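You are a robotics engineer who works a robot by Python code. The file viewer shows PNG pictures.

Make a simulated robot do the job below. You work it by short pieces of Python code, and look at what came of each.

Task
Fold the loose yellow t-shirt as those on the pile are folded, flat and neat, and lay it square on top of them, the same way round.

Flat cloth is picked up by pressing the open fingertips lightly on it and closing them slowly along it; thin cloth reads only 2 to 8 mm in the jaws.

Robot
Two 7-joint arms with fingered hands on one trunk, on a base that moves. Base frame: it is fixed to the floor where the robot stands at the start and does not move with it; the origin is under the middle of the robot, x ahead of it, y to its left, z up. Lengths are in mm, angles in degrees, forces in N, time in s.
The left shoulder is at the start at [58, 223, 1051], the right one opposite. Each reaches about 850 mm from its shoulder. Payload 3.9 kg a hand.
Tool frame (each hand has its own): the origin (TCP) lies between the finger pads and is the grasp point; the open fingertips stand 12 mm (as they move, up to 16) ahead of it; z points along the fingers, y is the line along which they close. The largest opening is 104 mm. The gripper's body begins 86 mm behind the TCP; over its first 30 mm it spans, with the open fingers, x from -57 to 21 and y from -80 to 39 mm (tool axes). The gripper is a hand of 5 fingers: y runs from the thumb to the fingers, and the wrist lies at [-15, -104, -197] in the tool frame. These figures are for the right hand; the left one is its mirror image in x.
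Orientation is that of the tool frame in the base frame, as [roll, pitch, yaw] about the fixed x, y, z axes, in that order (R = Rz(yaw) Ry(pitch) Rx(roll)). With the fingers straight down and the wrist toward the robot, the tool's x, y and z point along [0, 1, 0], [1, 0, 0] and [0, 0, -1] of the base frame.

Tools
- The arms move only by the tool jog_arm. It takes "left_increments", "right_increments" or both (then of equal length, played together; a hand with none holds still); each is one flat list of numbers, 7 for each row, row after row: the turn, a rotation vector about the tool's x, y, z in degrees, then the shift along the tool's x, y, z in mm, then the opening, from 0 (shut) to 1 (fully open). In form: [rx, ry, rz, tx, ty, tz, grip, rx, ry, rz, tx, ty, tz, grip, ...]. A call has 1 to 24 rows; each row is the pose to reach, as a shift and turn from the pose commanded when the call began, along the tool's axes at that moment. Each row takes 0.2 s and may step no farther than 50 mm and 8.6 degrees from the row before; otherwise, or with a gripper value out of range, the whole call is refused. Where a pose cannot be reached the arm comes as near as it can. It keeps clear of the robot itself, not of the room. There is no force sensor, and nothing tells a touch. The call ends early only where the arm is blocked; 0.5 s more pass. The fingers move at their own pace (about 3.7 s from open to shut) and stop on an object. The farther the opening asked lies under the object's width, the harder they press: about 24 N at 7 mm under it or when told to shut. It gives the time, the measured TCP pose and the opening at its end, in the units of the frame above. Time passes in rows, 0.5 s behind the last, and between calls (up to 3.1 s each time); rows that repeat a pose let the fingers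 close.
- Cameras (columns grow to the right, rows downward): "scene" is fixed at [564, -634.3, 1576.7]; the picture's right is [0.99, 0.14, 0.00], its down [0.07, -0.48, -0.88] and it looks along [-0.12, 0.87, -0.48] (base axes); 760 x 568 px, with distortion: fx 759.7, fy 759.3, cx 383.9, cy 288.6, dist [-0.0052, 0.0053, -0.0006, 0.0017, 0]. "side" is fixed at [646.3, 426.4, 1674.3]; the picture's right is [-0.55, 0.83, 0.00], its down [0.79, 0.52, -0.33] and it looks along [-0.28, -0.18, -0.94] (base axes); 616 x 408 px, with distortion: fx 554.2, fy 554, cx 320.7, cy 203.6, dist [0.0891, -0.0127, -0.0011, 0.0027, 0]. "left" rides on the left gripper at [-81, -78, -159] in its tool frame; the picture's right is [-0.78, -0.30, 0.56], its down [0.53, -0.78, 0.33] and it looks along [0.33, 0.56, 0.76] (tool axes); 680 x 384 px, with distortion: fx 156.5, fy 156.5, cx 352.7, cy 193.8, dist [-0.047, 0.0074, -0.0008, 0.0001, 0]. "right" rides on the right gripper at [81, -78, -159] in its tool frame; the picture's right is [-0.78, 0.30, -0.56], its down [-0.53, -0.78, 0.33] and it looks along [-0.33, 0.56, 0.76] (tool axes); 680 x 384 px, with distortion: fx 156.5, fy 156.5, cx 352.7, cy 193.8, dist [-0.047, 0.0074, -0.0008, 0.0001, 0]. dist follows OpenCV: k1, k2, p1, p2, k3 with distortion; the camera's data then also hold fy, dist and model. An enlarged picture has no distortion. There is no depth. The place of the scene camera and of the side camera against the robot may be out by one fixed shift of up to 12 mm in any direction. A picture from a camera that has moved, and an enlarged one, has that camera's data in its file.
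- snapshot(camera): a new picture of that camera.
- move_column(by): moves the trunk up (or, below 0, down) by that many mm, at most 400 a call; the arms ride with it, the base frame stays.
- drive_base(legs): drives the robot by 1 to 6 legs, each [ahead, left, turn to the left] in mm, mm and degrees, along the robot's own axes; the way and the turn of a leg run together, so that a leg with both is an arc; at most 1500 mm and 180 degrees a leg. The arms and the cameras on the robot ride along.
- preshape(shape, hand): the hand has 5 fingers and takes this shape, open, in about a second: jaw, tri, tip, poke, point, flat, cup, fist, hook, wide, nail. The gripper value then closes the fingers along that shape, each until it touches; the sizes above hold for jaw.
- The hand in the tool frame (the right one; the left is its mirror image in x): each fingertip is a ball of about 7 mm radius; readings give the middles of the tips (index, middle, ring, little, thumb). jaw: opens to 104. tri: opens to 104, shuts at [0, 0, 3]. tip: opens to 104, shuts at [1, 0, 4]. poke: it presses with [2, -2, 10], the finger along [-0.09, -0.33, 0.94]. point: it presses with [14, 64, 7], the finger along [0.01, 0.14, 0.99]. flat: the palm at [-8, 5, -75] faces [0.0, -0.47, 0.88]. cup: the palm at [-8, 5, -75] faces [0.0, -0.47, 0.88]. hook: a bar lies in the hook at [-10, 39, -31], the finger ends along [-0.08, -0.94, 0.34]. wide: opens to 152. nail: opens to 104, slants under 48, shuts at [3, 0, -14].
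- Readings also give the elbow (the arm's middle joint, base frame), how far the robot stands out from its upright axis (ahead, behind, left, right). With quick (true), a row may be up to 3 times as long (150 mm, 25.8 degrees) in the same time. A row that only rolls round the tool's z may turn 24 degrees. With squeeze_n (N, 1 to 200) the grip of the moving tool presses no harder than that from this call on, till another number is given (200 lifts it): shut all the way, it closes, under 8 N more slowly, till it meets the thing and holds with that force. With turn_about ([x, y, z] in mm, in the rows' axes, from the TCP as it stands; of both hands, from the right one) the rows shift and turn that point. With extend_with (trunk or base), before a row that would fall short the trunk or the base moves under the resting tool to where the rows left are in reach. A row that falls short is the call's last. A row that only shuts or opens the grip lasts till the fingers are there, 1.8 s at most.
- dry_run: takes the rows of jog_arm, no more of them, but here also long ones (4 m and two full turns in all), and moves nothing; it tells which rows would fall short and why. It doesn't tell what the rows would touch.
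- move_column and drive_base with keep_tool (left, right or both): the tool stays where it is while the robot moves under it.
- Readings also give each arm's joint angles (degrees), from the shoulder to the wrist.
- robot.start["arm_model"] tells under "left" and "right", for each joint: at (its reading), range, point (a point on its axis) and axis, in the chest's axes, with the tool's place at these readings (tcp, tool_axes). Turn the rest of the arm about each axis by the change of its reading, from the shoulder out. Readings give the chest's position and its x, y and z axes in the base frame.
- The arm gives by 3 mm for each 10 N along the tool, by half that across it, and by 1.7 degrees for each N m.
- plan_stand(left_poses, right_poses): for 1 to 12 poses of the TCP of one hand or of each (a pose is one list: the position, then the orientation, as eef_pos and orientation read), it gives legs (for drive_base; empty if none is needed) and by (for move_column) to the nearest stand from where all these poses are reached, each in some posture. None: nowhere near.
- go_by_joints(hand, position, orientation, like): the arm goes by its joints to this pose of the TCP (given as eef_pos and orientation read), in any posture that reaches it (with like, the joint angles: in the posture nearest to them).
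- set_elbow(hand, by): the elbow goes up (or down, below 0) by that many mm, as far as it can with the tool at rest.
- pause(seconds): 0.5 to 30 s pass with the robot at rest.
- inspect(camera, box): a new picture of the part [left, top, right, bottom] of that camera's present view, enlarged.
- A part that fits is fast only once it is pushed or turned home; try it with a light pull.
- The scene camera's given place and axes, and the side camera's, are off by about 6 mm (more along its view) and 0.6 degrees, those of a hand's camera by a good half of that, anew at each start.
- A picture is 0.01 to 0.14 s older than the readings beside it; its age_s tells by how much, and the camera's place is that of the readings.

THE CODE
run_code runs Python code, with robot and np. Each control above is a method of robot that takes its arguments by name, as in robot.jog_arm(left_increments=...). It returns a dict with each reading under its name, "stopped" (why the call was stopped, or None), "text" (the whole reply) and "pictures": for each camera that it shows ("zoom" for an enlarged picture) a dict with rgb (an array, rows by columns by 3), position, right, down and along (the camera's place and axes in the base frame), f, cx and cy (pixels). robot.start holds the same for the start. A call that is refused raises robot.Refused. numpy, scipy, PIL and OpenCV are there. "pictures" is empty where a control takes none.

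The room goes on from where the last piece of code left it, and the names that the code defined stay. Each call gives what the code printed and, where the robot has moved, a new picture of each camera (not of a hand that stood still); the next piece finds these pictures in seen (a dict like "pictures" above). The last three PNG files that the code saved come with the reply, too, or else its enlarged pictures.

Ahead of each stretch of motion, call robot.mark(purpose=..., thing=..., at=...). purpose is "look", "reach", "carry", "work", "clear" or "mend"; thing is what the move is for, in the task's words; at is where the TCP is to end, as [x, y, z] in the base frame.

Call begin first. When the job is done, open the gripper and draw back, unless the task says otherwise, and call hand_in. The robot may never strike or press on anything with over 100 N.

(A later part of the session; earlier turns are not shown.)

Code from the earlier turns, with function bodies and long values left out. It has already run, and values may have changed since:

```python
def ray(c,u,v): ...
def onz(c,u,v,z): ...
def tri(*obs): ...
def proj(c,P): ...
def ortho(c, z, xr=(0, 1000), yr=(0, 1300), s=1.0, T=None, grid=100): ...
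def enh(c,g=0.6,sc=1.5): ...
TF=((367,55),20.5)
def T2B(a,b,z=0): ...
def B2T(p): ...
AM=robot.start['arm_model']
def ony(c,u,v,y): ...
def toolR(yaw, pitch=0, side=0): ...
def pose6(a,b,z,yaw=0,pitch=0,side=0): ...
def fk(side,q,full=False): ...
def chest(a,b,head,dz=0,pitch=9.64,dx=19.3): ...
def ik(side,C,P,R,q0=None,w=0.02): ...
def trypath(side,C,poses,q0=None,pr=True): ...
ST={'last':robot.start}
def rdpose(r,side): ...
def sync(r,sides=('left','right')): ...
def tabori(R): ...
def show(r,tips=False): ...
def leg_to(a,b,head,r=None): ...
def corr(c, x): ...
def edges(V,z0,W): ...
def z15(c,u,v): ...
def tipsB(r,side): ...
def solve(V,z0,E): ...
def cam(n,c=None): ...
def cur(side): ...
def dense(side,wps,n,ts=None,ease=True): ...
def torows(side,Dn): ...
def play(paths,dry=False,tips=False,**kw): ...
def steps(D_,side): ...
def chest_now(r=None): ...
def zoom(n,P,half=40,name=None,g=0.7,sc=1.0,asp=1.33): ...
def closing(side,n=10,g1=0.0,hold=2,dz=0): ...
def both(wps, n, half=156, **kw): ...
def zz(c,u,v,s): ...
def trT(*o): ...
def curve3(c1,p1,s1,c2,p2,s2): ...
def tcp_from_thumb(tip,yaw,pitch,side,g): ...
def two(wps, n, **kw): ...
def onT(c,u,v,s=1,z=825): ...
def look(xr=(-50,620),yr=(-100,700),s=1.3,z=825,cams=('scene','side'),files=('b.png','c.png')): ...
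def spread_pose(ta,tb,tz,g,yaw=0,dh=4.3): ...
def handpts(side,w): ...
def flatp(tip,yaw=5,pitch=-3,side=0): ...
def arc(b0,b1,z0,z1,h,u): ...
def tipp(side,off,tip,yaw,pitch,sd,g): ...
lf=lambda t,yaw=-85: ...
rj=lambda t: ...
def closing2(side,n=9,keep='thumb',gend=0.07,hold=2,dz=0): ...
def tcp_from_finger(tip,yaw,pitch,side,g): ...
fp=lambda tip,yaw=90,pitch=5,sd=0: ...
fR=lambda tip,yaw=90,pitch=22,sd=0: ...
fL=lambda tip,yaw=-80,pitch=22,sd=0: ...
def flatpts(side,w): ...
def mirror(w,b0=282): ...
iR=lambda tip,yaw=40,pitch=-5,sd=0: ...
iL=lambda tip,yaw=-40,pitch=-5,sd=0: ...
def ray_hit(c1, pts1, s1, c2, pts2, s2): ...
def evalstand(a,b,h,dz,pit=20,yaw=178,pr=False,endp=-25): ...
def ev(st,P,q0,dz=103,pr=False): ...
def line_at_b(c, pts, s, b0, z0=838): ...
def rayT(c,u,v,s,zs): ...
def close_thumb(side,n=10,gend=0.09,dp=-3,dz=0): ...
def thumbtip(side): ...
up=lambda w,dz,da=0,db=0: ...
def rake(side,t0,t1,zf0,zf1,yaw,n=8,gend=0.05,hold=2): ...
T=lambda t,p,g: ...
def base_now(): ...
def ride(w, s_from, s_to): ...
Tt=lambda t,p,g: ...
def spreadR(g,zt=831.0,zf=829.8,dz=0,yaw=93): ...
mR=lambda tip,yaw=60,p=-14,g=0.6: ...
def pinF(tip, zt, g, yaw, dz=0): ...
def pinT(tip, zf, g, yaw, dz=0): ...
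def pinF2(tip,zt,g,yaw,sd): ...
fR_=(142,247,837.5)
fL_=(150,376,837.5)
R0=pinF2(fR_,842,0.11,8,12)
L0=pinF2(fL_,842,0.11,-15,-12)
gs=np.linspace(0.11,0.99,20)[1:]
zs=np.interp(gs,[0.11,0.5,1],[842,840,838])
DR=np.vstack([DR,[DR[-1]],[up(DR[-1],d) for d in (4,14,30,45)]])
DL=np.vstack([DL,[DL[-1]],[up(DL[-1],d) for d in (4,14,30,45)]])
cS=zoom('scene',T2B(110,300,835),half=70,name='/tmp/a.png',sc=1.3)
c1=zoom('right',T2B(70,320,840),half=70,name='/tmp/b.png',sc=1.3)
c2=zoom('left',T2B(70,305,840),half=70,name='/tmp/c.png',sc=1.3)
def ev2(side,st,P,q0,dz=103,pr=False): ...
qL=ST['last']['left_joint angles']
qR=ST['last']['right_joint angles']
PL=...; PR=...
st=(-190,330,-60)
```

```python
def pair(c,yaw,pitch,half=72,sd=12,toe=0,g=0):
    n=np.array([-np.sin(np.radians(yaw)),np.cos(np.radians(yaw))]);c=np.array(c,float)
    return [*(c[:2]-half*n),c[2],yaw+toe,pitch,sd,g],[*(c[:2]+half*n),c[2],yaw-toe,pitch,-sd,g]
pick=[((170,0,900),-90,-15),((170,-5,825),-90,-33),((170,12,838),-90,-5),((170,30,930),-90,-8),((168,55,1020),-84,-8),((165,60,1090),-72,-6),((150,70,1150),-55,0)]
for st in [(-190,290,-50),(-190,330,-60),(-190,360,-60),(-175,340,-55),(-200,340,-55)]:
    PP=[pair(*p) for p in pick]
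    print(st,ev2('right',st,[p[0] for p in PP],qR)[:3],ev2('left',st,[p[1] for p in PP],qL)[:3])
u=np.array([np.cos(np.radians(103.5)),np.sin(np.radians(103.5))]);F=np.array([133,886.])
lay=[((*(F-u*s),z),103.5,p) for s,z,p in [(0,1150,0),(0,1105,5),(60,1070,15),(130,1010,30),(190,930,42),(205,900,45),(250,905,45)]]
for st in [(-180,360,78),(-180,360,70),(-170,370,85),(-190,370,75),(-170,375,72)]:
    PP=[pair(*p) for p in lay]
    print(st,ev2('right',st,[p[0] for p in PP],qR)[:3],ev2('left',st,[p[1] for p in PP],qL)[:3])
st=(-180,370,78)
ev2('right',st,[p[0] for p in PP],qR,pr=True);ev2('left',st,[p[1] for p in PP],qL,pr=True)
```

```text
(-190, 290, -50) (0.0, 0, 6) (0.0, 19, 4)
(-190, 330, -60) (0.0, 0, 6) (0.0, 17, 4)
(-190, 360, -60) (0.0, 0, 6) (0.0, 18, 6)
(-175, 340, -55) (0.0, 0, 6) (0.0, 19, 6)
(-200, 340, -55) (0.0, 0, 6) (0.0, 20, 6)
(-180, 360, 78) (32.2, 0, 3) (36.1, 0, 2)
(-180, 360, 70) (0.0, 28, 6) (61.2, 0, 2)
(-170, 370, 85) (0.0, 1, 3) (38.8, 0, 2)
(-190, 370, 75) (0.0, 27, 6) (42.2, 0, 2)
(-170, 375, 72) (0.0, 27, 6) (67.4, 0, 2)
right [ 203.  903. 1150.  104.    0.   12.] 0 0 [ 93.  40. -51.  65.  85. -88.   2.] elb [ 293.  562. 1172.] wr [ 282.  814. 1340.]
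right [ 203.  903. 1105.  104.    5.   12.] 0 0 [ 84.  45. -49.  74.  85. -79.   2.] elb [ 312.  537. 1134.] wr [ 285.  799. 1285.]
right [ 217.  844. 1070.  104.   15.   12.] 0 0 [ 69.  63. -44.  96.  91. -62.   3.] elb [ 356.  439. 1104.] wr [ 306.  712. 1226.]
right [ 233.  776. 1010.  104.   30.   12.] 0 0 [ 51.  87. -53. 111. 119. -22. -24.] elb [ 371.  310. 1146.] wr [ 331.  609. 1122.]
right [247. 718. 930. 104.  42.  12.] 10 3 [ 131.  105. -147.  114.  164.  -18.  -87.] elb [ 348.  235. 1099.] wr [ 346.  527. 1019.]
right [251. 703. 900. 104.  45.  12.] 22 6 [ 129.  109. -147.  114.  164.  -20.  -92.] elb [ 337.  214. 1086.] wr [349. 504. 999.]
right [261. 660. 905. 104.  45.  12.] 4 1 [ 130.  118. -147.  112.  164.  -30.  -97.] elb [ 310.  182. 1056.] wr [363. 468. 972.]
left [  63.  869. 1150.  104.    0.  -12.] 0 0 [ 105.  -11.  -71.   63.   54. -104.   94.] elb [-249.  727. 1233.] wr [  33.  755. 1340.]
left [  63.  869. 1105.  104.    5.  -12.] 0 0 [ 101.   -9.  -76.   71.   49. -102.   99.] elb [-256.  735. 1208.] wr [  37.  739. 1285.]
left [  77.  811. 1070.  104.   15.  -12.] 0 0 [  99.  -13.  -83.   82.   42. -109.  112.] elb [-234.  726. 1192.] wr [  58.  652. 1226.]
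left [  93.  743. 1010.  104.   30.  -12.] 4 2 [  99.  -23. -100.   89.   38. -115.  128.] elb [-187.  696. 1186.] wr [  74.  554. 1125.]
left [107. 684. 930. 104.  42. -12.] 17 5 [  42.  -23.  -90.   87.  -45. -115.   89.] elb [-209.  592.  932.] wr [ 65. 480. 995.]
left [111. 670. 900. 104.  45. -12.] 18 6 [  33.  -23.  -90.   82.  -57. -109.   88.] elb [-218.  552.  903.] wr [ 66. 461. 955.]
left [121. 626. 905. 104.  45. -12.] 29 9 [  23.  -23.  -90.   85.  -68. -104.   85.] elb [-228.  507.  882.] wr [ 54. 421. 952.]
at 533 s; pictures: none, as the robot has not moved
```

```python
def pair2(c,yaw,pR,pL,tR,tL,sR,sL,half=72,g=0):
    n=np.array([-np.sin(np.radians(yaw)),np.cos(np.radians(yaw))]);c=np.array(c,float)
    return [*(c[:2]-half*n),c[2],yaw+tR,pR,sR,g],[*(c[:2]+half*n),c[2],yaw+tL,pL,sL,g]
layp=[(0,1150,0),(0,1105,0),(60,1070,4),(130,1010,10),(190,930,16),(208,900,18),(235,905,18)]
q0R=[80,35,-78,100,55,-65,30];q0L=[80,25,-78,90,45,-70,70]
import itertools,time
t0=time.time();res=[]
for st in [(-175,370,h) for h in (50,60,70,80)]:
  for dz in (103,200):
    for tL,sL in ((-10,-10),(-20,-6),(-30,-4)):
        PP=[pair2((*(F-u*s),z),103.5,p,p,0,tL,12,sL) for s,z,p in layp]
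        print(st,dz,tL,sL,'L',ev2('left',st,[p[1] for p in PP],q0L,dz)[:3],'R',ev2('right',st,[p[0] for p in PP],q0R,dz)[:3] if tL==-10 else '')
print(time.time()-t0)
```

```text
(-175, 370, 50) 103 -10 -10 L (0.0, 0, 6) R (104.0, 0, 4)
(-175, 370, 50) 103 -20 -6 L (0.0, 0, 6) R 
(-175, 370, 50) 103 -30 -4 L (0.0, 0, 6) R 
(-175, 370, 50) 200 -10 -10 L (0.0, 0, 6) R (2.5, 6, 4)
(-175, 370, 50) 200 -20 -6 L (0.0, 0, 6) R 
(-175, 370, 50) 200 -30 -4 L (0.0, 0, 6) R 
(-175, 370, 60) 103 -10 -10 L (0.0, 0, 6) R (0.1, 29, 4)
(-175, 370, 60) 103 -20 -6 L (0.0, 0, 6) R 
(-175, 370, 60) 103 -30 -4 L (0.0, 0, 6) R 
(-175, 370, 60) 200 -10 -10 L (0.0, 0, 6) R (0.0, 37, 2)
(-175, 370, 60) 200 -20 -6 L (0.0, 0, 6) R 
(-175, 370, 60) 200 -30 -4 L (0.0, 5, 6) R 
(-175, 370, 70) 103 -10 -10 L (3.7, 0, 2) R (0.0, 30, 6)
(-175, 370, 70) 103 -20 -6 L (0.0, 0, 6) R 
(-175, 370, 70) 103 -30 -4 L (0.0, 5, 6) R 
(-175, 370, 70) 200 -10 -10 L (0.0, 1, 2) R (0.0, 39, 6)
(-175, 370, 70) 200 -20 -6 L (0.0, 3, 2) R 
(-175, 370, 70) 200 -30 -4 L (0.0, 7, 2) R 
(-175, 370, 80) 103 -10 -10 L (17.3, 0, 2) R (0.0, 27, 4)
(-175, 370, 80) 103 -20 -6 L (8.9, 0, 2) R 
(-175, 370, 80) 103 -30 -4 L (0.0, 0, 2) R 
(-175, 370, 80) 200 -10 -10 L (4.7, 0, 2) R (1.3, 0, 3)
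(-175, 370, 80) 200 -20 -6 L (0.0, 0, 2) R 
(-175, 370, 80) 200 -30 -4 L (0.0, 0, 2) R 
6.305180072784424
at 533 s; pictures: none, as the robot has not moved
```

```python
st=(-172,375,66)
PP=[pair2((*(F-u*s),z),103.5,p,p,0,-22,12,-6) for s,z,p in layp]
ev2('left',st,[p[1] for p in PP],q0L,205,pr=True);ev2('right',st,[p[0] for p in PP],q0R,205,pr=True)
print(handpts('left',PP[-2][1]));print(handpts('right',PP[-2][0]))
# slide plan
PRe,PLe=np.array([33,243.]),np.array([48,387.]);Me=(PRe+PLe)/2;dv=PLe-PRe;nrm0=np.degrees(np.arctan2(dv[1],dv[0]))+90;print('outward normal',nrm0)
rot=270-nrm0;C0=np.array([156,307.]);Rm=lambda t:np.array([[np.cos(np.radians(t)),-np.sin(np.radians(t))],[np.sin(np.radians(t)),np.cos(np.radians(t))]])
Mt=np.array([172,-15.]);C1=Mt-Rm(rot)@(Me-C0);print(rot,C1)
qR=ST['last']['right_joint angles']
ev2('right',base_now(),[(*C0,837,-30,0,0),(175,250,837,0,0,0),(180,180,837,35,0,0),(*C1,837,-30+rot,0,0)],qR,pr=True)
```

```text
left [  63.  869. 1150.   82.    0.   -6.] 0 0 [ 93.  12. -75.  89.  52. -98.  86.] elb [-278.  804. 1266.] wr [  12.  771. 1345.]
left [  63.  869. 1105.   82.    0.   -6.] 0 0 [ 89.  13. -78.  90.  49. -95.  88.] elb [-283.  805. 1242.] wr [  12.  771. 1300.]
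left [  77.  811. 1070.   82.    4.   -6.] 0 0 [  85.    9.  -82.   98.   42. -100.   99.] elb [-260.  796. 1221.] wr [  24.  700. 1257.]
left [  93.  743. 1010.   82.   10.   -6.] 0 0 [  79.    1.  -92.  102.   31. -105.  112.] elb [-220.  772. 1184.] wr [  38.  613. 1184.]
left [107. 684. 930.  82.  16.  -6.] 0 0 [  71.   -9. -104.   96.   19. -108.  121.] elb [-180.  729. 1135.] wr [  49.  537. 1088.]
left [112. 667. 900.  82.  18.  -6.] 0 0 [  67.  -12. -109.   92.   16. -108.  124.] elb [-169.  710. 1118.] wr [  53.  514. 1053.]
left [118. 641. 905.  82.  18.  -6.] 0 0 [  66.  -16. -109.   91.   16. -111.  125.] elb [-155.  695. 1115.] wr [  59.  488. 1058.]
right [ 203.  903. 1150.  104.    0.   12.] 0 0 [ 87.  26. -59.  60.  86. -75.  -4.] elb [ 284.  529. 1238.] wr [ 282.  814. 1340.]
right [ 203.  903. 1105.  104.    0.   12.] 0 0 [ 82.  27. -60.  62.  85. -71.  -5.] elb [ 287.  522. 1214.] wr [ 282.  814. 1295.]
right [ 217.  844. 1070.  104.    4.   12.] 0 0 [ 73.  41. -58.  81.  85. -65.  -2.] elb [ 327.  451. 1179.] wr [ 299.  743. 1252.]
right [ 233.  776. 1010.  104.   10.   12.] 0 0 [ 58.  55. -56.  96.  88. -50.  -6.] elb [ 350.  357. 1154.] wr [ 319.  657. 1179.]
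right [247. 718. 930. 104.  16.  12.] 0 0 [ 40.  64. -53.  99.  98. -32. -24.] elb [ 348.  285. 1139.] wr [ 337.  583. 1084.]
right [252. 701. 900. 104.  18.  12.] 0 0 [ 32.  64. -50.  98. 105. -28. -36.] elb [ 342.  268. 1129.] wr [ 343.  560. 1048.]
right [258. 674. 905. 104.  18.  12.] 0 0 [ 27.  69. -47. 101. 110. -27. -40.] elb [ 345.  245. 1145.] wr [ 349.  534. 1053.]
{'index': array([119., 674., 899.]), 'middle': array([102., 677., 897.]), 'ring': array([ 85., 679., 900.]), 'little': array([ 69., 680., 910.]), 'thumb': array([111., 661., 895.]), 'midDIP': array([102., 687., 915.]), 'litPIP': array([ 62., 684., 934.]), 'midPIP': array([100., 692., 946.]), 'thumbIP': array([106., 640., 909.]), 'thumbMP': array([ 99., 617., 935.]), 'cam': array([ 156.,  533., 1034.]), 'wrist': array([  53.,  515., 1053.])}
{'index': array([243., 707., 900.]), 'middle': array([259., 712., 896.]), 'ring': array([276., 716., 897.]), 'little': array([293., 719., 906.]), 'thumb': array([252., 694., 895.]), 'midDIP': array([260., 722., 914.]), 'litPIP': array([302., 724., 929.]), 'midPIP': array([264., 728., 944.]), 'thumbIP': array([261., 675., 909.]), 'thumbMP': array([274., 653., 935.]), 'cam': array([ 236.,  566., 1040.]), 'wrist': array([ 342.,  560., 1048.])}
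outward normal 174.0531369460265
95.94686305397349 [167.99044454 100.7072749 ]
right [156. 307. 837. -30.   0.   0.] 0 0 [ 72.   4. -84.  77.  32. -95.  97.] elb [ -70.   72. 1043.] wr [  58.  346. 1034.]
right [175 250 837   0   0   0] 0 0 [ 74.  21. -85.  87.  38. -71.  69.] elb [ -86.  -24. 1056.] wr [  71.  235. 1034.]
right [180 180 837  35   0   0] 0 0 [ 72.  34. -80.  84.  65. -50.  14.] elb [-122.  -93. 1061.] wr [ 103.  108. 1034.]
right [168. 101. 837.  66.   0.   0.] 0 0 [ 67.  38. -66.  70.  95. -63. -48.] elb [-143. -111. 1045.] wr [ 1.390e+02 -1.000e+00  1.034e+03]
at 533 s; pictures: none, as the robot has not moved
```

```python
import inspect as _i
from PIL import Image
for c in ['scene','side']:
    r=robot.snapshot(camera=c)
    Image.fromarray(r['pictures'][c]['rgb']).save(f'/tmp/now_{c}.png')
print(r['text'][:1500])
```

```text
taken
at 533 s; pictures: now_scene.png, now_side.png
```

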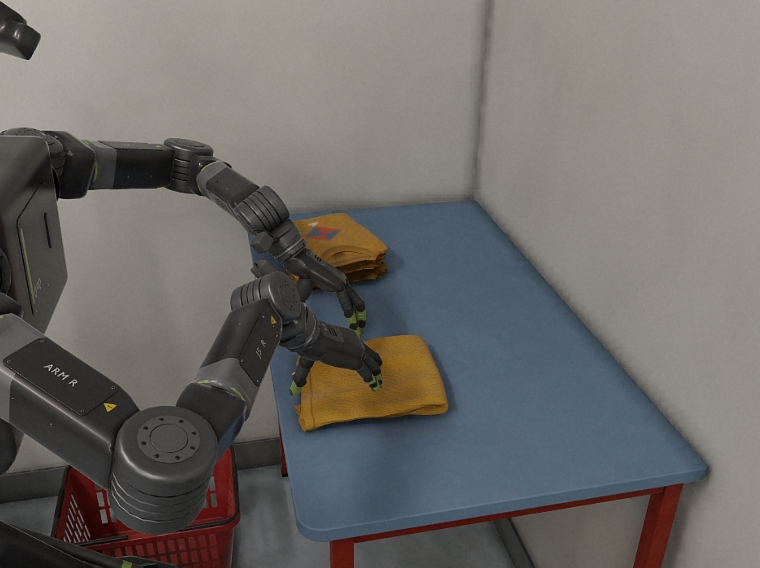

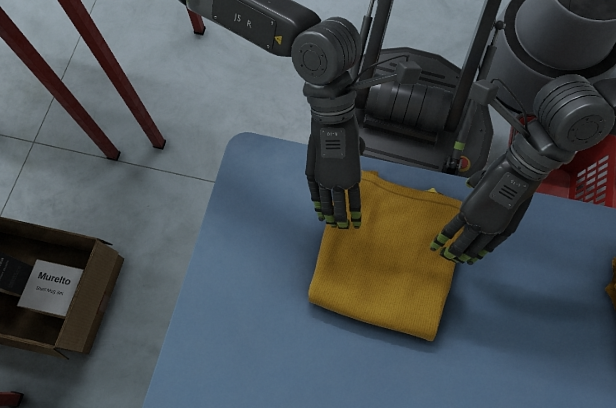

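```python
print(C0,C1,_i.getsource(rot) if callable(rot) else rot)
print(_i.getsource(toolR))
for p in (-1,0,1): 
    h=handpts('right',[156,307,837,-30,p,0,0.99]);print(p,{k:h[k] for k in('index','middle','ring','thumb')})
print(ST['last']['right_fingertips'],ST['last']['left_fingertips'])
o=look(xr=(-80,400),yr=(-80,520),s=1.6,z=836)
```

```text
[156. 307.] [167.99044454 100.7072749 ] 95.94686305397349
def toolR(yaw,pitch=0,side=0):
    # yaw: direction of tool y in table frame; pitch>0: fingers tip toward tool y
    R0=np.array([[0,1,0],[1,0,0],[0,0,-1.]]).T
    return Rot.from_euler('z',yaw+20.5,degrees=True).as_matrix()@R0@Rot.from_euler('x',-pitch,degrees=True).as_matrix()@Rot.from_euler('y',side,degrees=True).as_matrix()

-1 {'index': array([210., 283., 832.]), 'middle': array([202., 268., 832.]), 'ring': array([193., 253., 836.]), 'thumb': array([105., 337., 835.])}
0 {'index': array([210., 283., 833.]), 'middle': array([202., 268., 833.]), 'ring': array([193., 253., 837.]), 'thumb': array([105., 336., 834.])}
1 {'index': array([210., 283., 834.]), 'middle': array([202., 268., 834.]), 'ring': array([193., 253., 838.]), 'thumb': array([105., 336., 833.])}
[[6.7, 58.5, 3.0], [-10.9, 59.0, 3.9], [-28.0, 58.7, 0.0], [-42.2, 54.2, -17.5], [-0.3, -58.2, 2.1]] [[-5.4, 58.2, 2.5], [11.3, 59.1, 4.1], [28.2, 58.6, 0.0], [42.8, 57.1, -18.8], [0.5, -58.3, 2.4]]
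at 533 s; pictures: b.png, c.png
```

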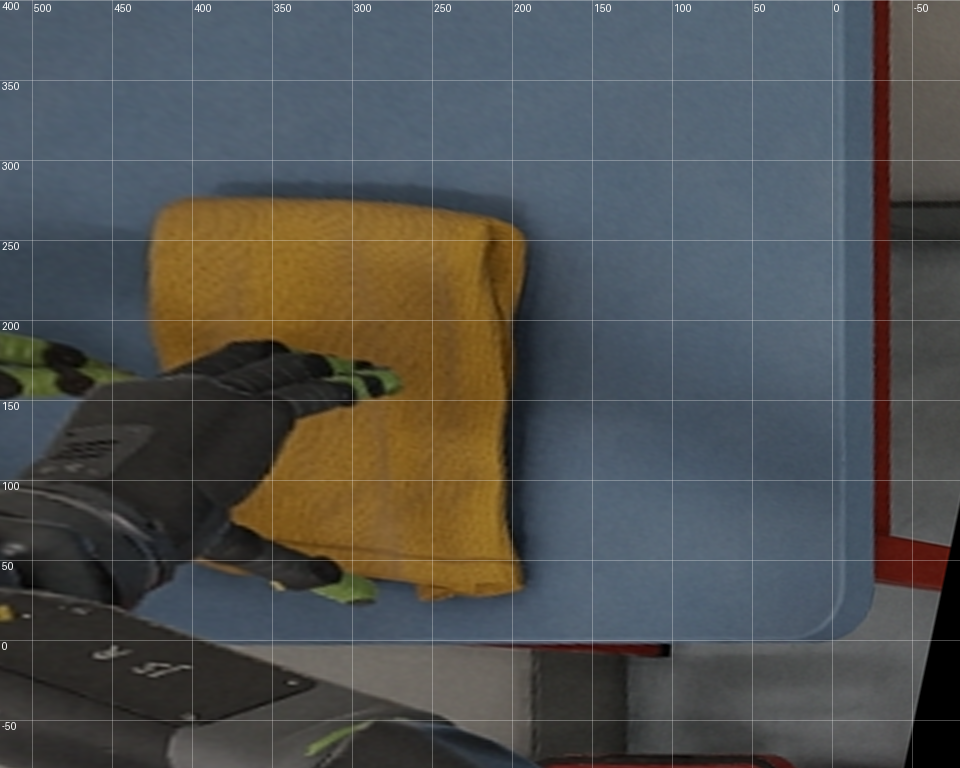

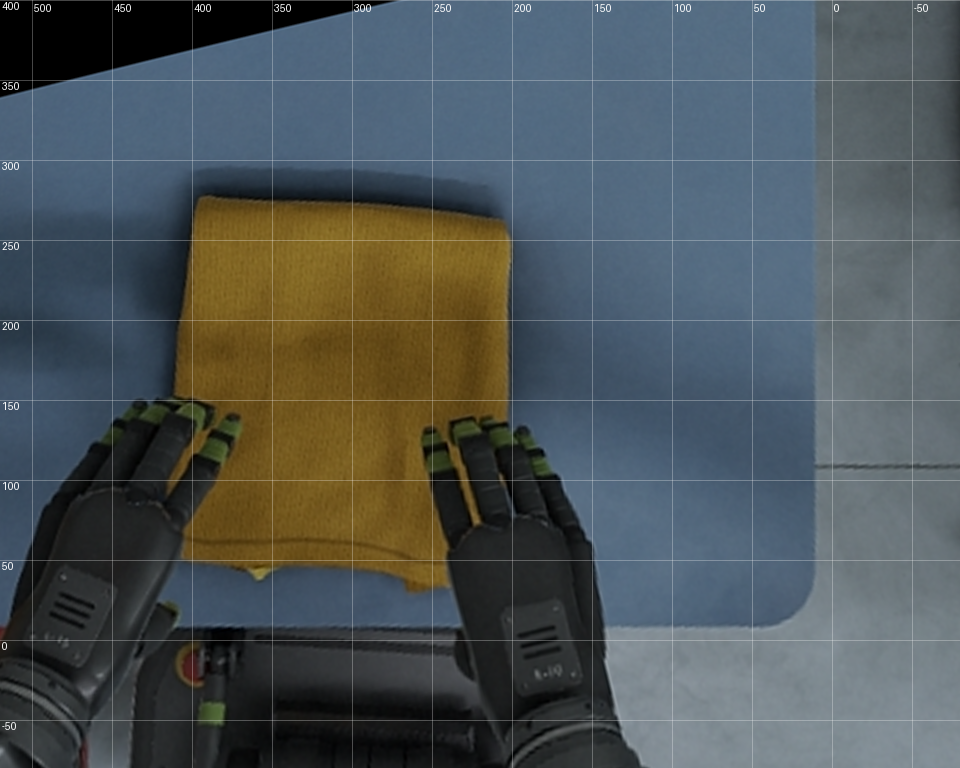

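```python
n=10
DR=dense('right',[[135,285,884,-15,0,5,0.99],[156,307,862,-30,0.5,0,0.99],[156,307,838,-30,0.5,0,0.99]],n,ts=[5,8,11])
DL=dense('left',[[100,470,915,-20,0,-10,0.99],[110,520,945,-25,0,-8,0.99]],n)
print(steps(DR,'right'),steps(DL,'left'))
for k in range(n):
    a=handpts('right',DR[k]);b=handpts('left',DL[k]);print(k,round(min(np.linalg.norm(p-q) for p in a.values() for q in b.values())),end=';')
print()
r=play({'right':DR,'left':DL},dry=True)
```

```text
(np.float64(20.4), np.float64(9.2)) (np.float64(17.7), np.float64(1.4))
0 89;1 84;2 84;3 89;4 102;5 114;6 96;7 96;8 97;9 96;
every row is in reach
left fingertips at the last pose, as now bent (base frame): [[345.0, 569.0, 943.0], [347.0, 586.0, 940.0], [349.0, 603.0, 941.0], [348.0, 621.0, 958.0], [229.0, 585.0, 943.0]]
right fingertips at the last pose, as now bent (base frame): [[464.0, 394.0, 836.0], [462.0, 377.0, 835.0], [459.0, 360.0, 839.0], [452.0, 346.0, 857.0], [347.0, 407.0, 836.0]]
at 533 s; pictures: scene, side
```

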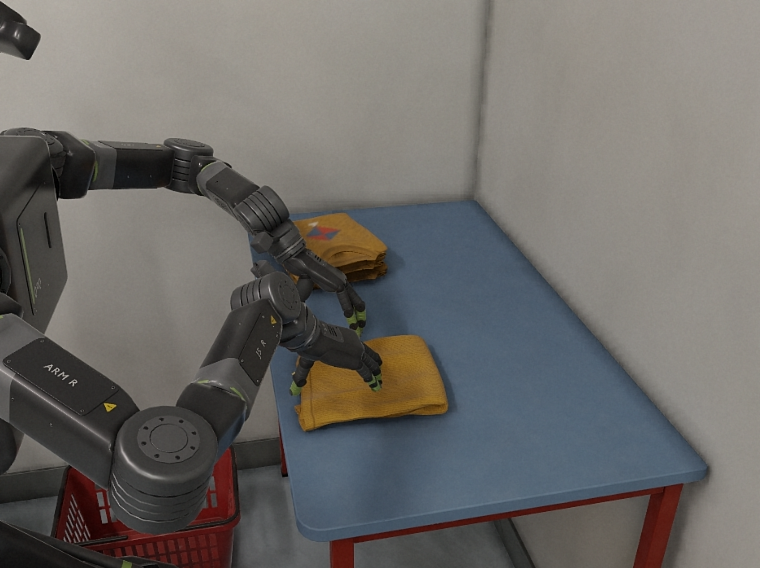

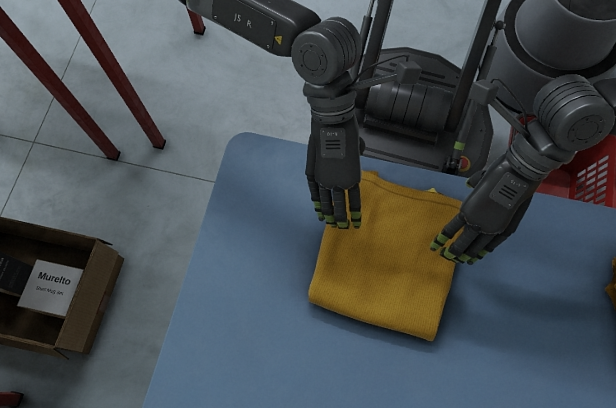

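```python
n=13
DR=dense('right',[[135,285,884,-15,0,5,0.99],[156,307,862,-30,0.5,0,0.99],[156,307,838,-30,0.5,0,0.99]],n,ts=[5,8,11.5])
DL=dense('left',[[100,470,915,-20,0,-10,0.99],[110,520,945,-25,0,-8,0.99]],n,ts=[4,10])
print(steps(DR,'right'),steps(DL,'left'))
print([round(min(np.linalg.norm(p-q) for p in handpts('right',DR[k]).values() for q in handpts('left',DL[k]).values())) for k in range(n)])
robot.mark(purpose='reach',thing='the folded yellow t-shirt',at=list(map(float,T2B(156,307,838))))
r=play({'right':DR,'left':DL},tips=True)
print(np.array([B2T(p) for p in tipsB(r,'right')]).round(1))
```

```text
(np.float64(16.1), np.float64(7.4)) (np.float64(17.3), np.float64(1.1))
[96, 96, 98, 103, 108, 115, 129, 107, 102, 103, 101, 98, 96]
t 536.3 stopped None base [-388.  316.] -3.4 chest [-405.  319. 1160.] pitch 2.9
  left [109.2 520.  945. ] [-25.   -0.2  -8.2] w 103.6 dev [-0.7 -0.3  0. ] q [ 76.  64. -72. 111.  74. -58.  29.] elb [-182.  814. 1117.]
    tips [[-5.4, 58.2, 2.5], [11.3, 59.1, 4.1], [28.2, 58.6, 0.0], [42.8, 57.1, -18.8], [0.5, -58.3, 2.4]]
  right [156.9 307.9 839.8] [-29.7   0.7   0.1] w 101.6 dev [0.5 1.1 1.8] q [ 72.   4. -83.  77.  31. -95.  96.] elb [ -74.   71. 1042.]
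    tips [[6.7, 58.5, 3.0], [-10.9, 59.0, 3.9], [-28.0, 58.7, 0.0], [-42.2, 54.2, -17.5], [-0.3, -58.2, 2.1]]
[[211.  284.7 837.5]
 [202.7 269.1 836.6]
 [194.  254.5 840.5]
 [182.8 244.4 857.9]
 [106.2 336.4 837. ]]
at 536 s; pictures: scene, right, left, side
```

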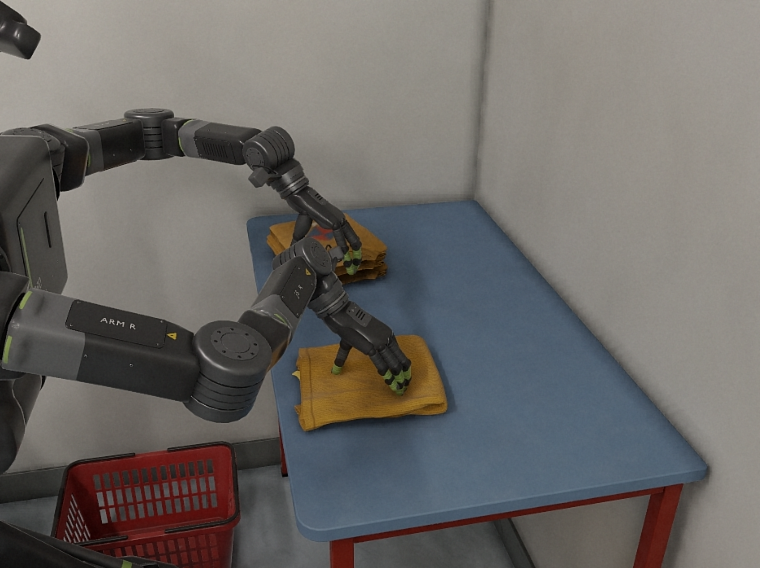

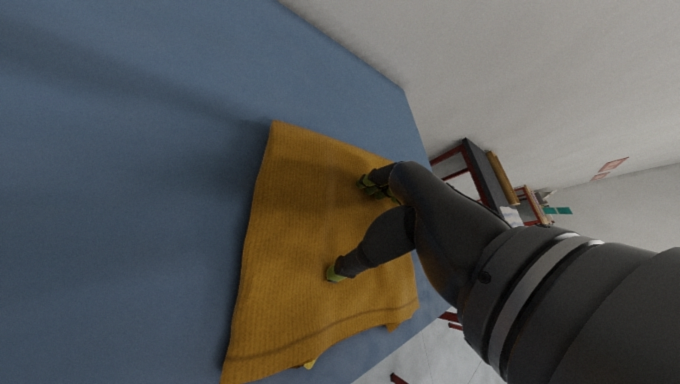

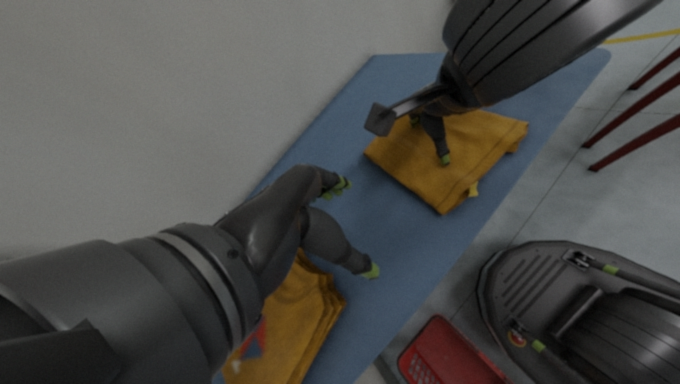

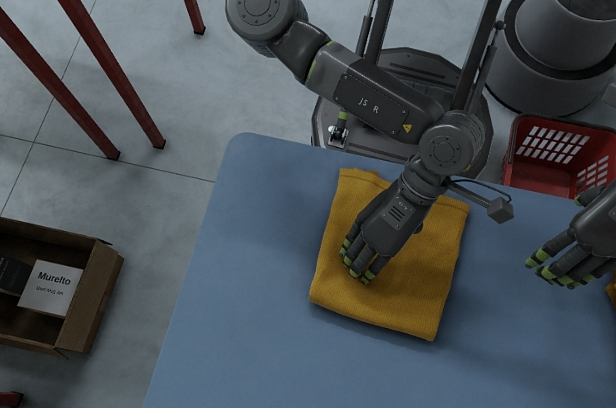

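```python
DR=dense('right',[[168,275,838,-7,0.5,0,0.99],[177,235,838,18,0.5,0,0.99]],14)
print(steps(DR,'right'))
robot.mark(purpose='work',thing='the folded yellow t-shirt',at=list(map(float,T2B(177,235,838))))
r=play({'right':DR})
o=look(xr=(-80,400),yr=(-80,520),s=1.6,z=836)
```

```text
(np.float64(6.7), np.float64(4.3))
t 539.6 stopped None base [-388.  316.] -3.4 chest [-405.  319. 1161.] pitch 2.9
  left [109.3 520.2 945. ] [-25.   -0.2  -8.3] w 103.6 dev [-0.7 -0.1  0. ] q [ 75.  64. -72. 111.  74. -58.  29.] elb [-182.  814. 1117.]
  right [178.2 236.4 839.7] [18.2  0.8  0.1] w 101.4 dev [0.6 1.7 1.7] q [ 75.  27. -86.  87.  47. -57.  48.] elb [-101.  -54. 1066.]
at 540 s; pictures: scene, right, side, b.png, c.png
```

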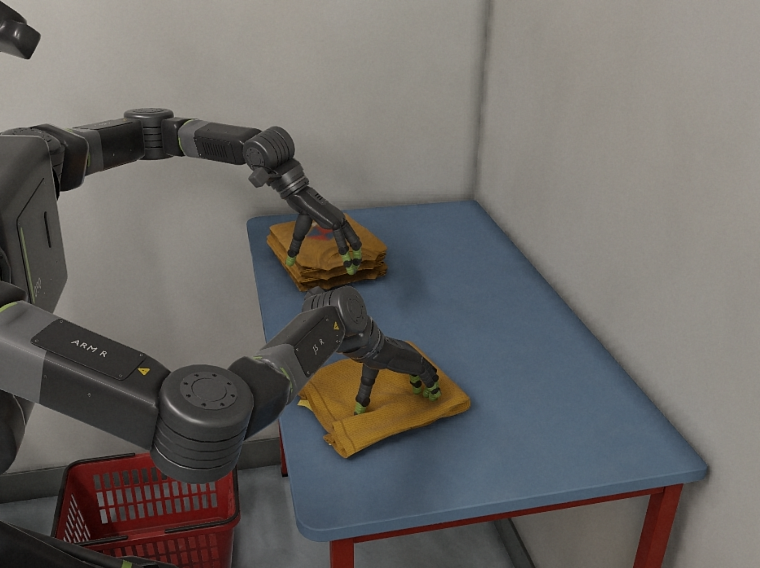

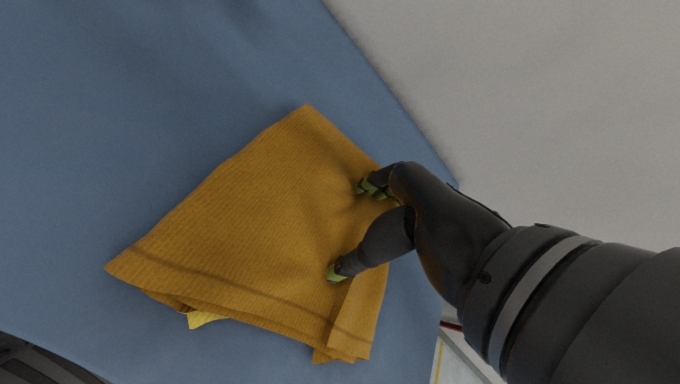

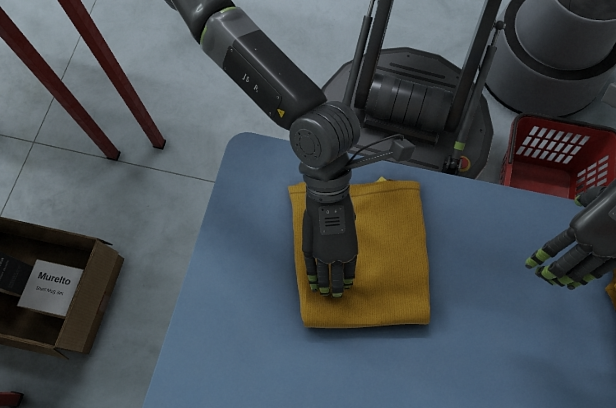

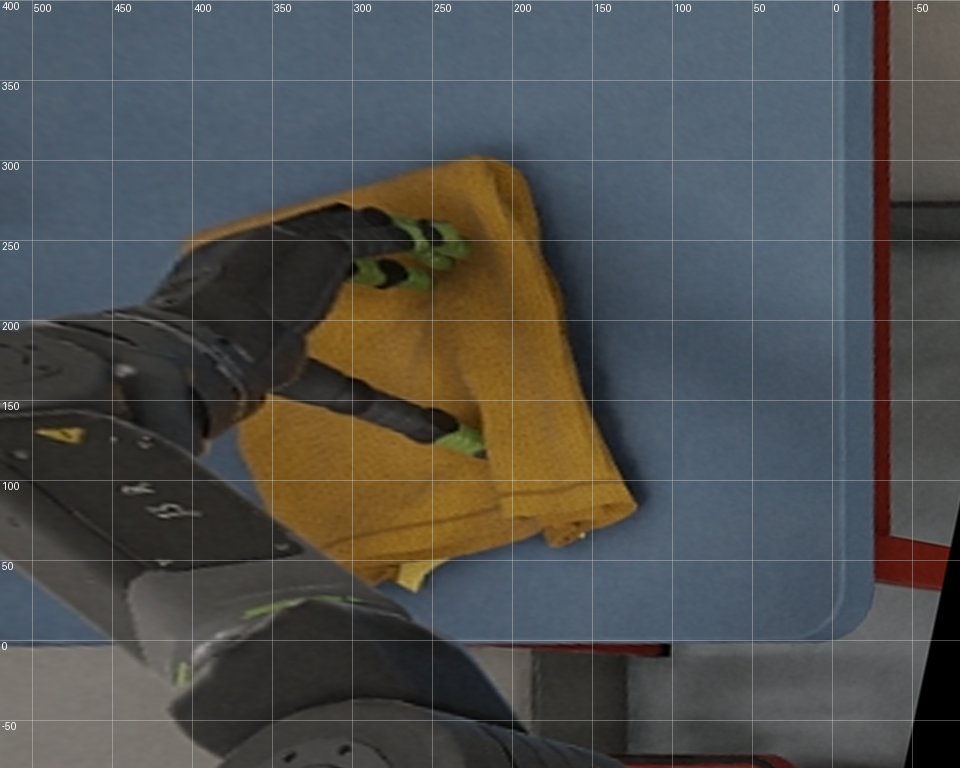

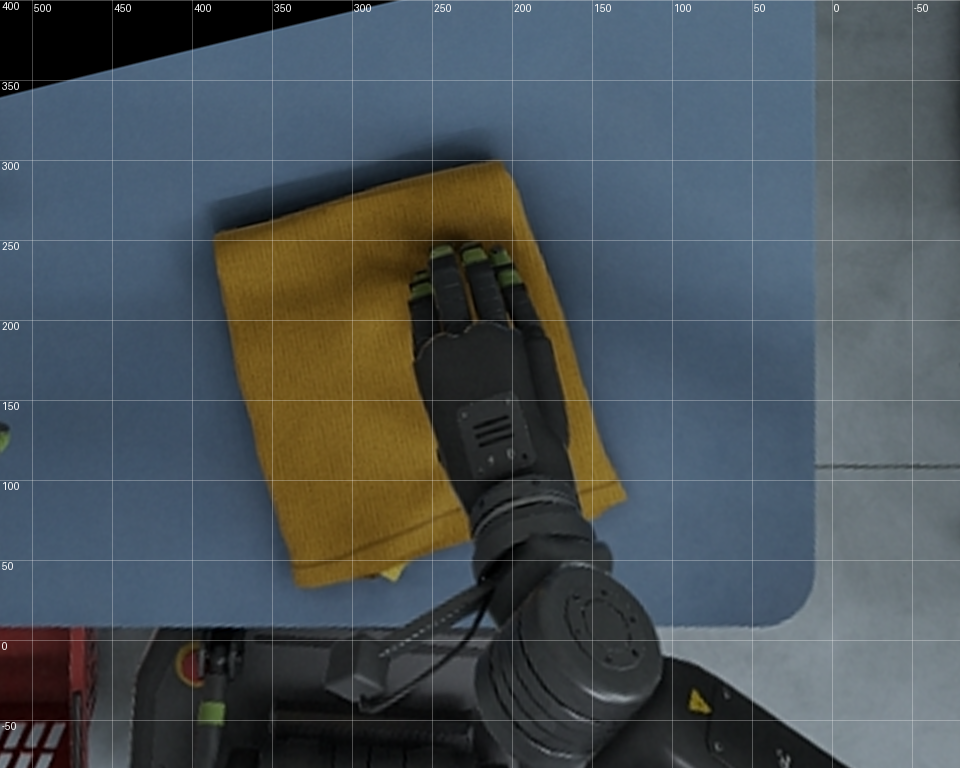

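```python
c1=zoom('scene',T2B(150,240,836),half=70,name='a.png',sc=1.0)
c2=zoom('right',T2B(120,230,836),half=110,name='b.png',sc=1.0)
cr=cam('right',robot.snapshot(camera='right')['pictures']['right'])
ortho(cr,836,xr=(-20,330),yr=(80,430),s=2.4,T=TF,grid=50).save('c.png')
print(np.array([B2T(p) for p in tipsB(ST['last'],'right')]).round(1))
```

```text
[[223.8 258.  835. ]
 [237.7 244.5 836.6]
 [242.7 228.1 840.5]
 [242.6 213.1 857.9]
 [123.  217.9 836.8]]
at 540 s; pictures: a.png, b.png, c.png
```

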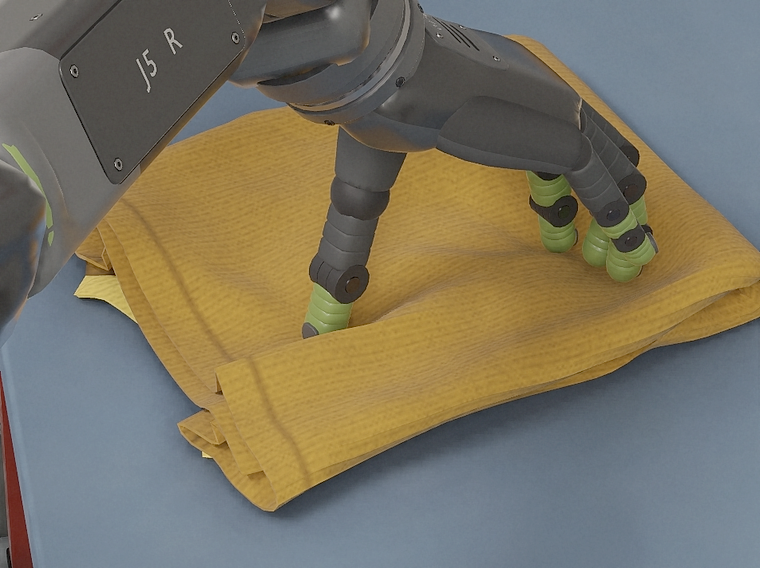

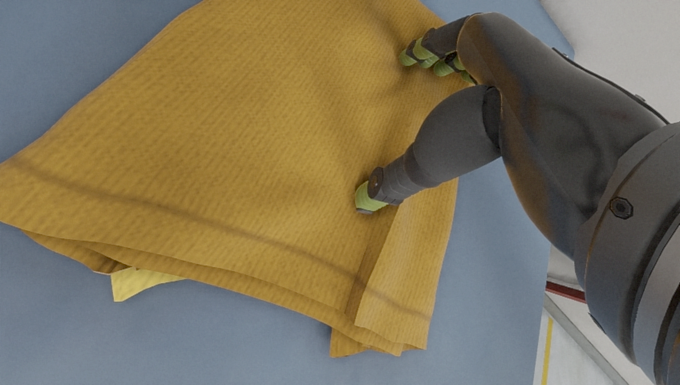

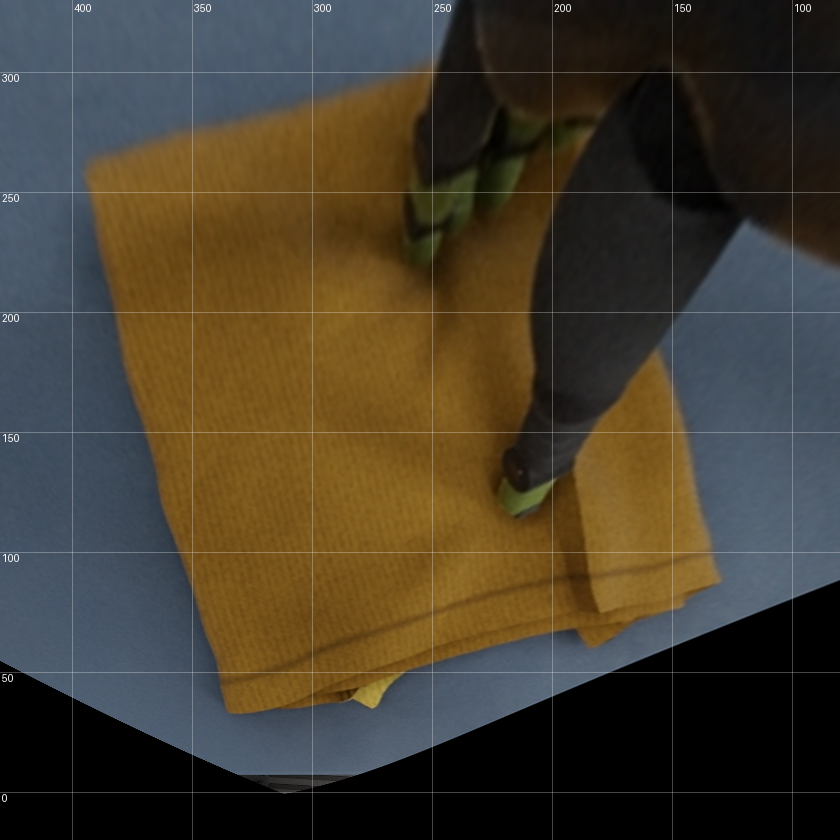

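```python
DR=dense('right',[[177,238,856,18,0.5,0,0.99],[172,255,872,2,1,0,0.99],[169,263,868,-14,1.6,0,0.99]],10,ts=[3,6.5,10])
print(steps(DR,'right'))
robot.mark(purpose='mend',thing='the folded yellow t-shirt',at=list(map(float,T2B(169,263,868))))
r=play({'right':DR},tips=True)
c1=zoom('scene',T2B(150,240,836),half=70,name='a.png',sc=1.0)
o=look(xr=(-80,400),yr=(-80,520),s=1.6,z=836)
```

```text
(np.float64(10.3), np.float64(7.3))
t 542.4 stopped None base [-388.  316.] -3.4 chest [-404.  319. 1160.] pitch 3.0
  left [109.4 520.1 945. ] [-25.   -0.2  -8.3] w 103.6 dev [-0.6 -0.1  0. ] q [ 77.  64. -74. 111.  75. -58.  29.] elb [-182.  815. 1120.]
    tips [[-5.4, 58.2, 2.5], [11.3, 59.1, 4.1], [28.2, 58.6, 0.0], [42.8, 57.1, -18.8], [0.5, -58.3, 2.4]]
  right [169.5 263.6 868. ] [-13.8   1.4  -0.1] w 102.8 dev [0.2 0.8 0. ] q [ 76.  16. -84.  88.  36. -85.  82.] elb [ -77.    3. 1067.]
    tips [[6.1, 57.3, 2.8], [-10.9, 59.0, 3.9], [-28.0, 58.7, 0.0], [-42.2, 54.2, -17.5], [-0.3, -58.2, 2.1]]
at 542 s; pictures: scene, right, side, a.png, b.png, c.png
```

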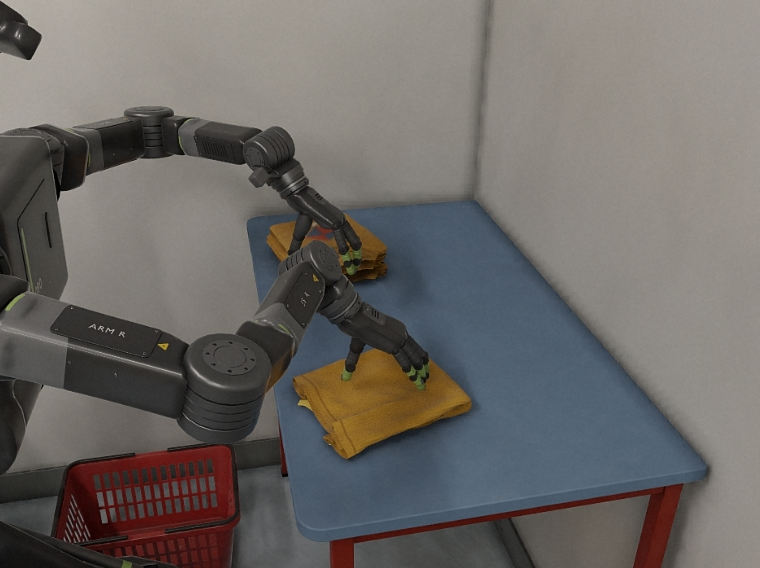

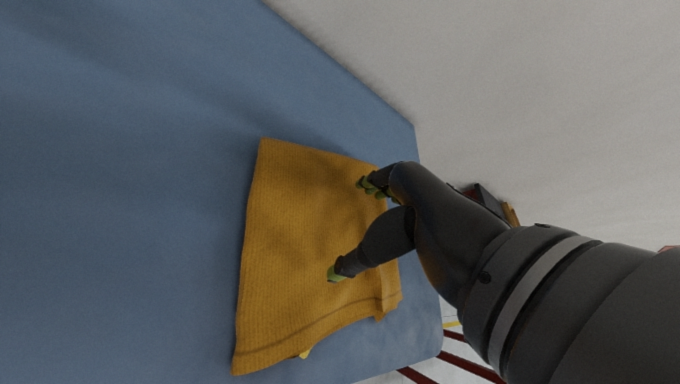

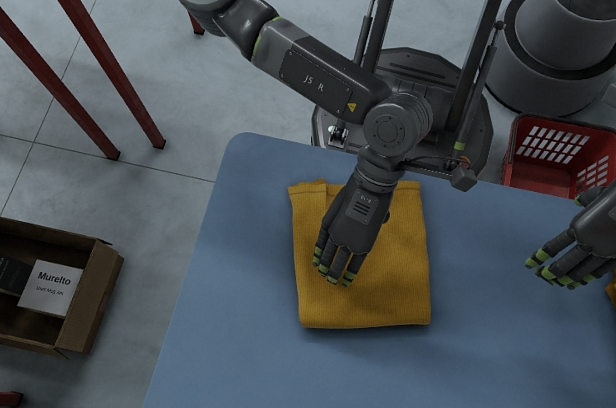

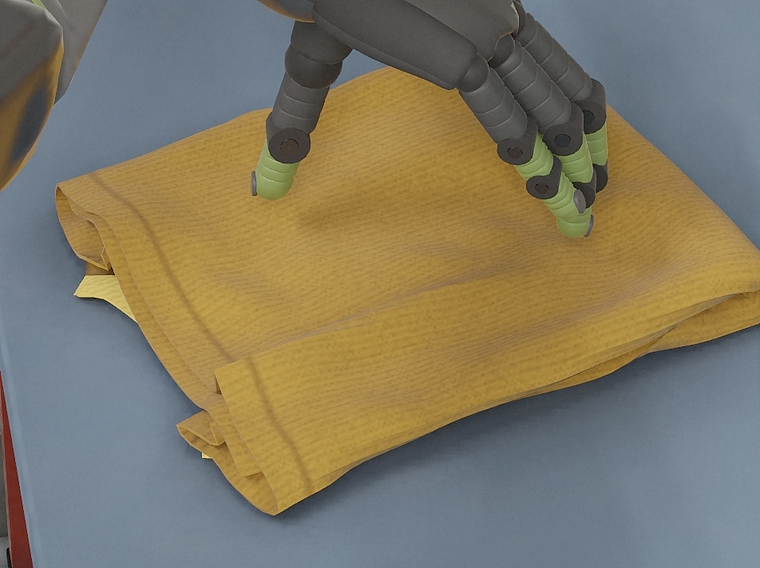

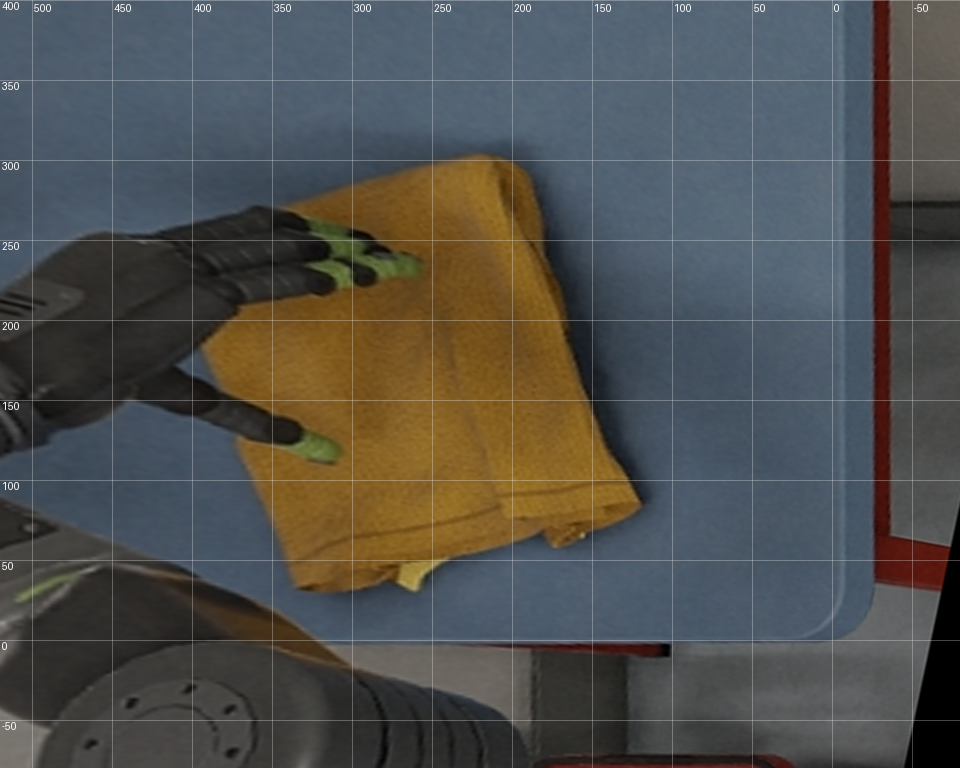

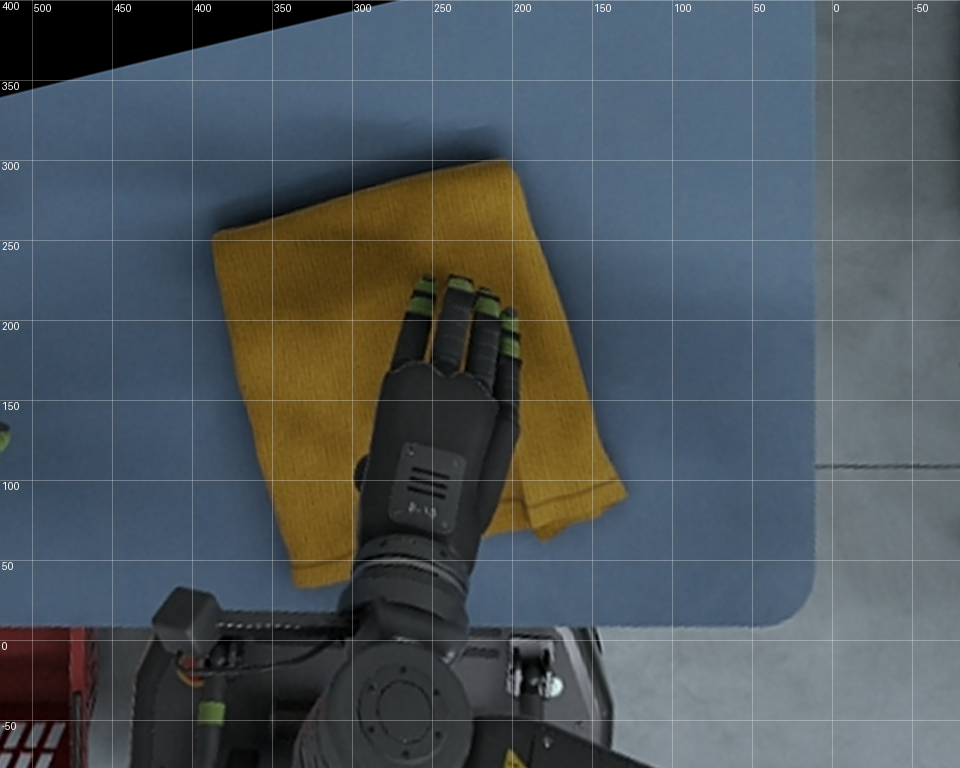

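```python
D1=dense('right',[[169,263,836.3,-14,1.8,0,0.99]],5)
robot.mark(purpose='work',thing='the folded yellow t-shirt',at=list(map(float,T2B(178,235,836.3))))
W=[[169,263,836.3,-14+0,1.8,0,0.99]]
k=np.arange(1,11)/10;e=0.6*k+0.4*(0.5-0.5*np.cos(np.pi*k))
D2=np.array([[169+9*t,263-28*t,836.3,-14+30*t,1.8,0,0.99] for t in e])
DR=np.vstack([D1,D1[-1:],D2])
print(steps(DR,'right'))
r=play({'right':DR},tips=True)
print(np.array([B2T(p) for p in tipsB(r,'right')]).round(1))
c1=zoom('scene',T2B(160,220,836),half=75,name='a.png',sc=1.0)
o=look(xr=(-80,400),yr=(-80,520),s=1.6,z=836)
```

```text
(np.float64(7.9), np.float64(3.7))
t 546.1 stopped None base [-388.  316.] -3.4 chest [-405.  319. 1159.] pitch 3.0
  left [109.2 520.1 945. ] [-25.   -0.2  -8.3] w 103.6 dev [-0.8 -0.2  0. ] q [ 77.  64. -74. 111.  75. -58.  29.] elb [-182.  815. 1120.]
    tips [[-5.4, 58.2, 2.5], [11.3, 59.1, 4.1], [28.2, 58.6, 0.0], [42.8, 57.1, -18.8], [0.5, -58.3, 2.4]]
  right [178.5 235.9 837.8] [16.1  2.2  0. ] w 94.4 dev [0.2 1.  1.5] q [ 75.  27. -87.  88.  44. -57.  52.] elb [-101.  -55. 1066.]
    tips [[7.1, 59.2, 3.0], [-10.9, 59.0, 3.9], [-28.0, 58.7, 0.0], [-42.2, 54.2, -17.5], [-0.4, -56.6, 0.7]]
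[[233.5 259.2 837.1]
 [238.3 241.8 836.2]
 [242.6 225.3 840.1]
 [241.6 210.2 857.4]
 [124.3 219.9 834.9]]
at 547 s; pictures: scene, right, side, a.png, b.png, c.png
```

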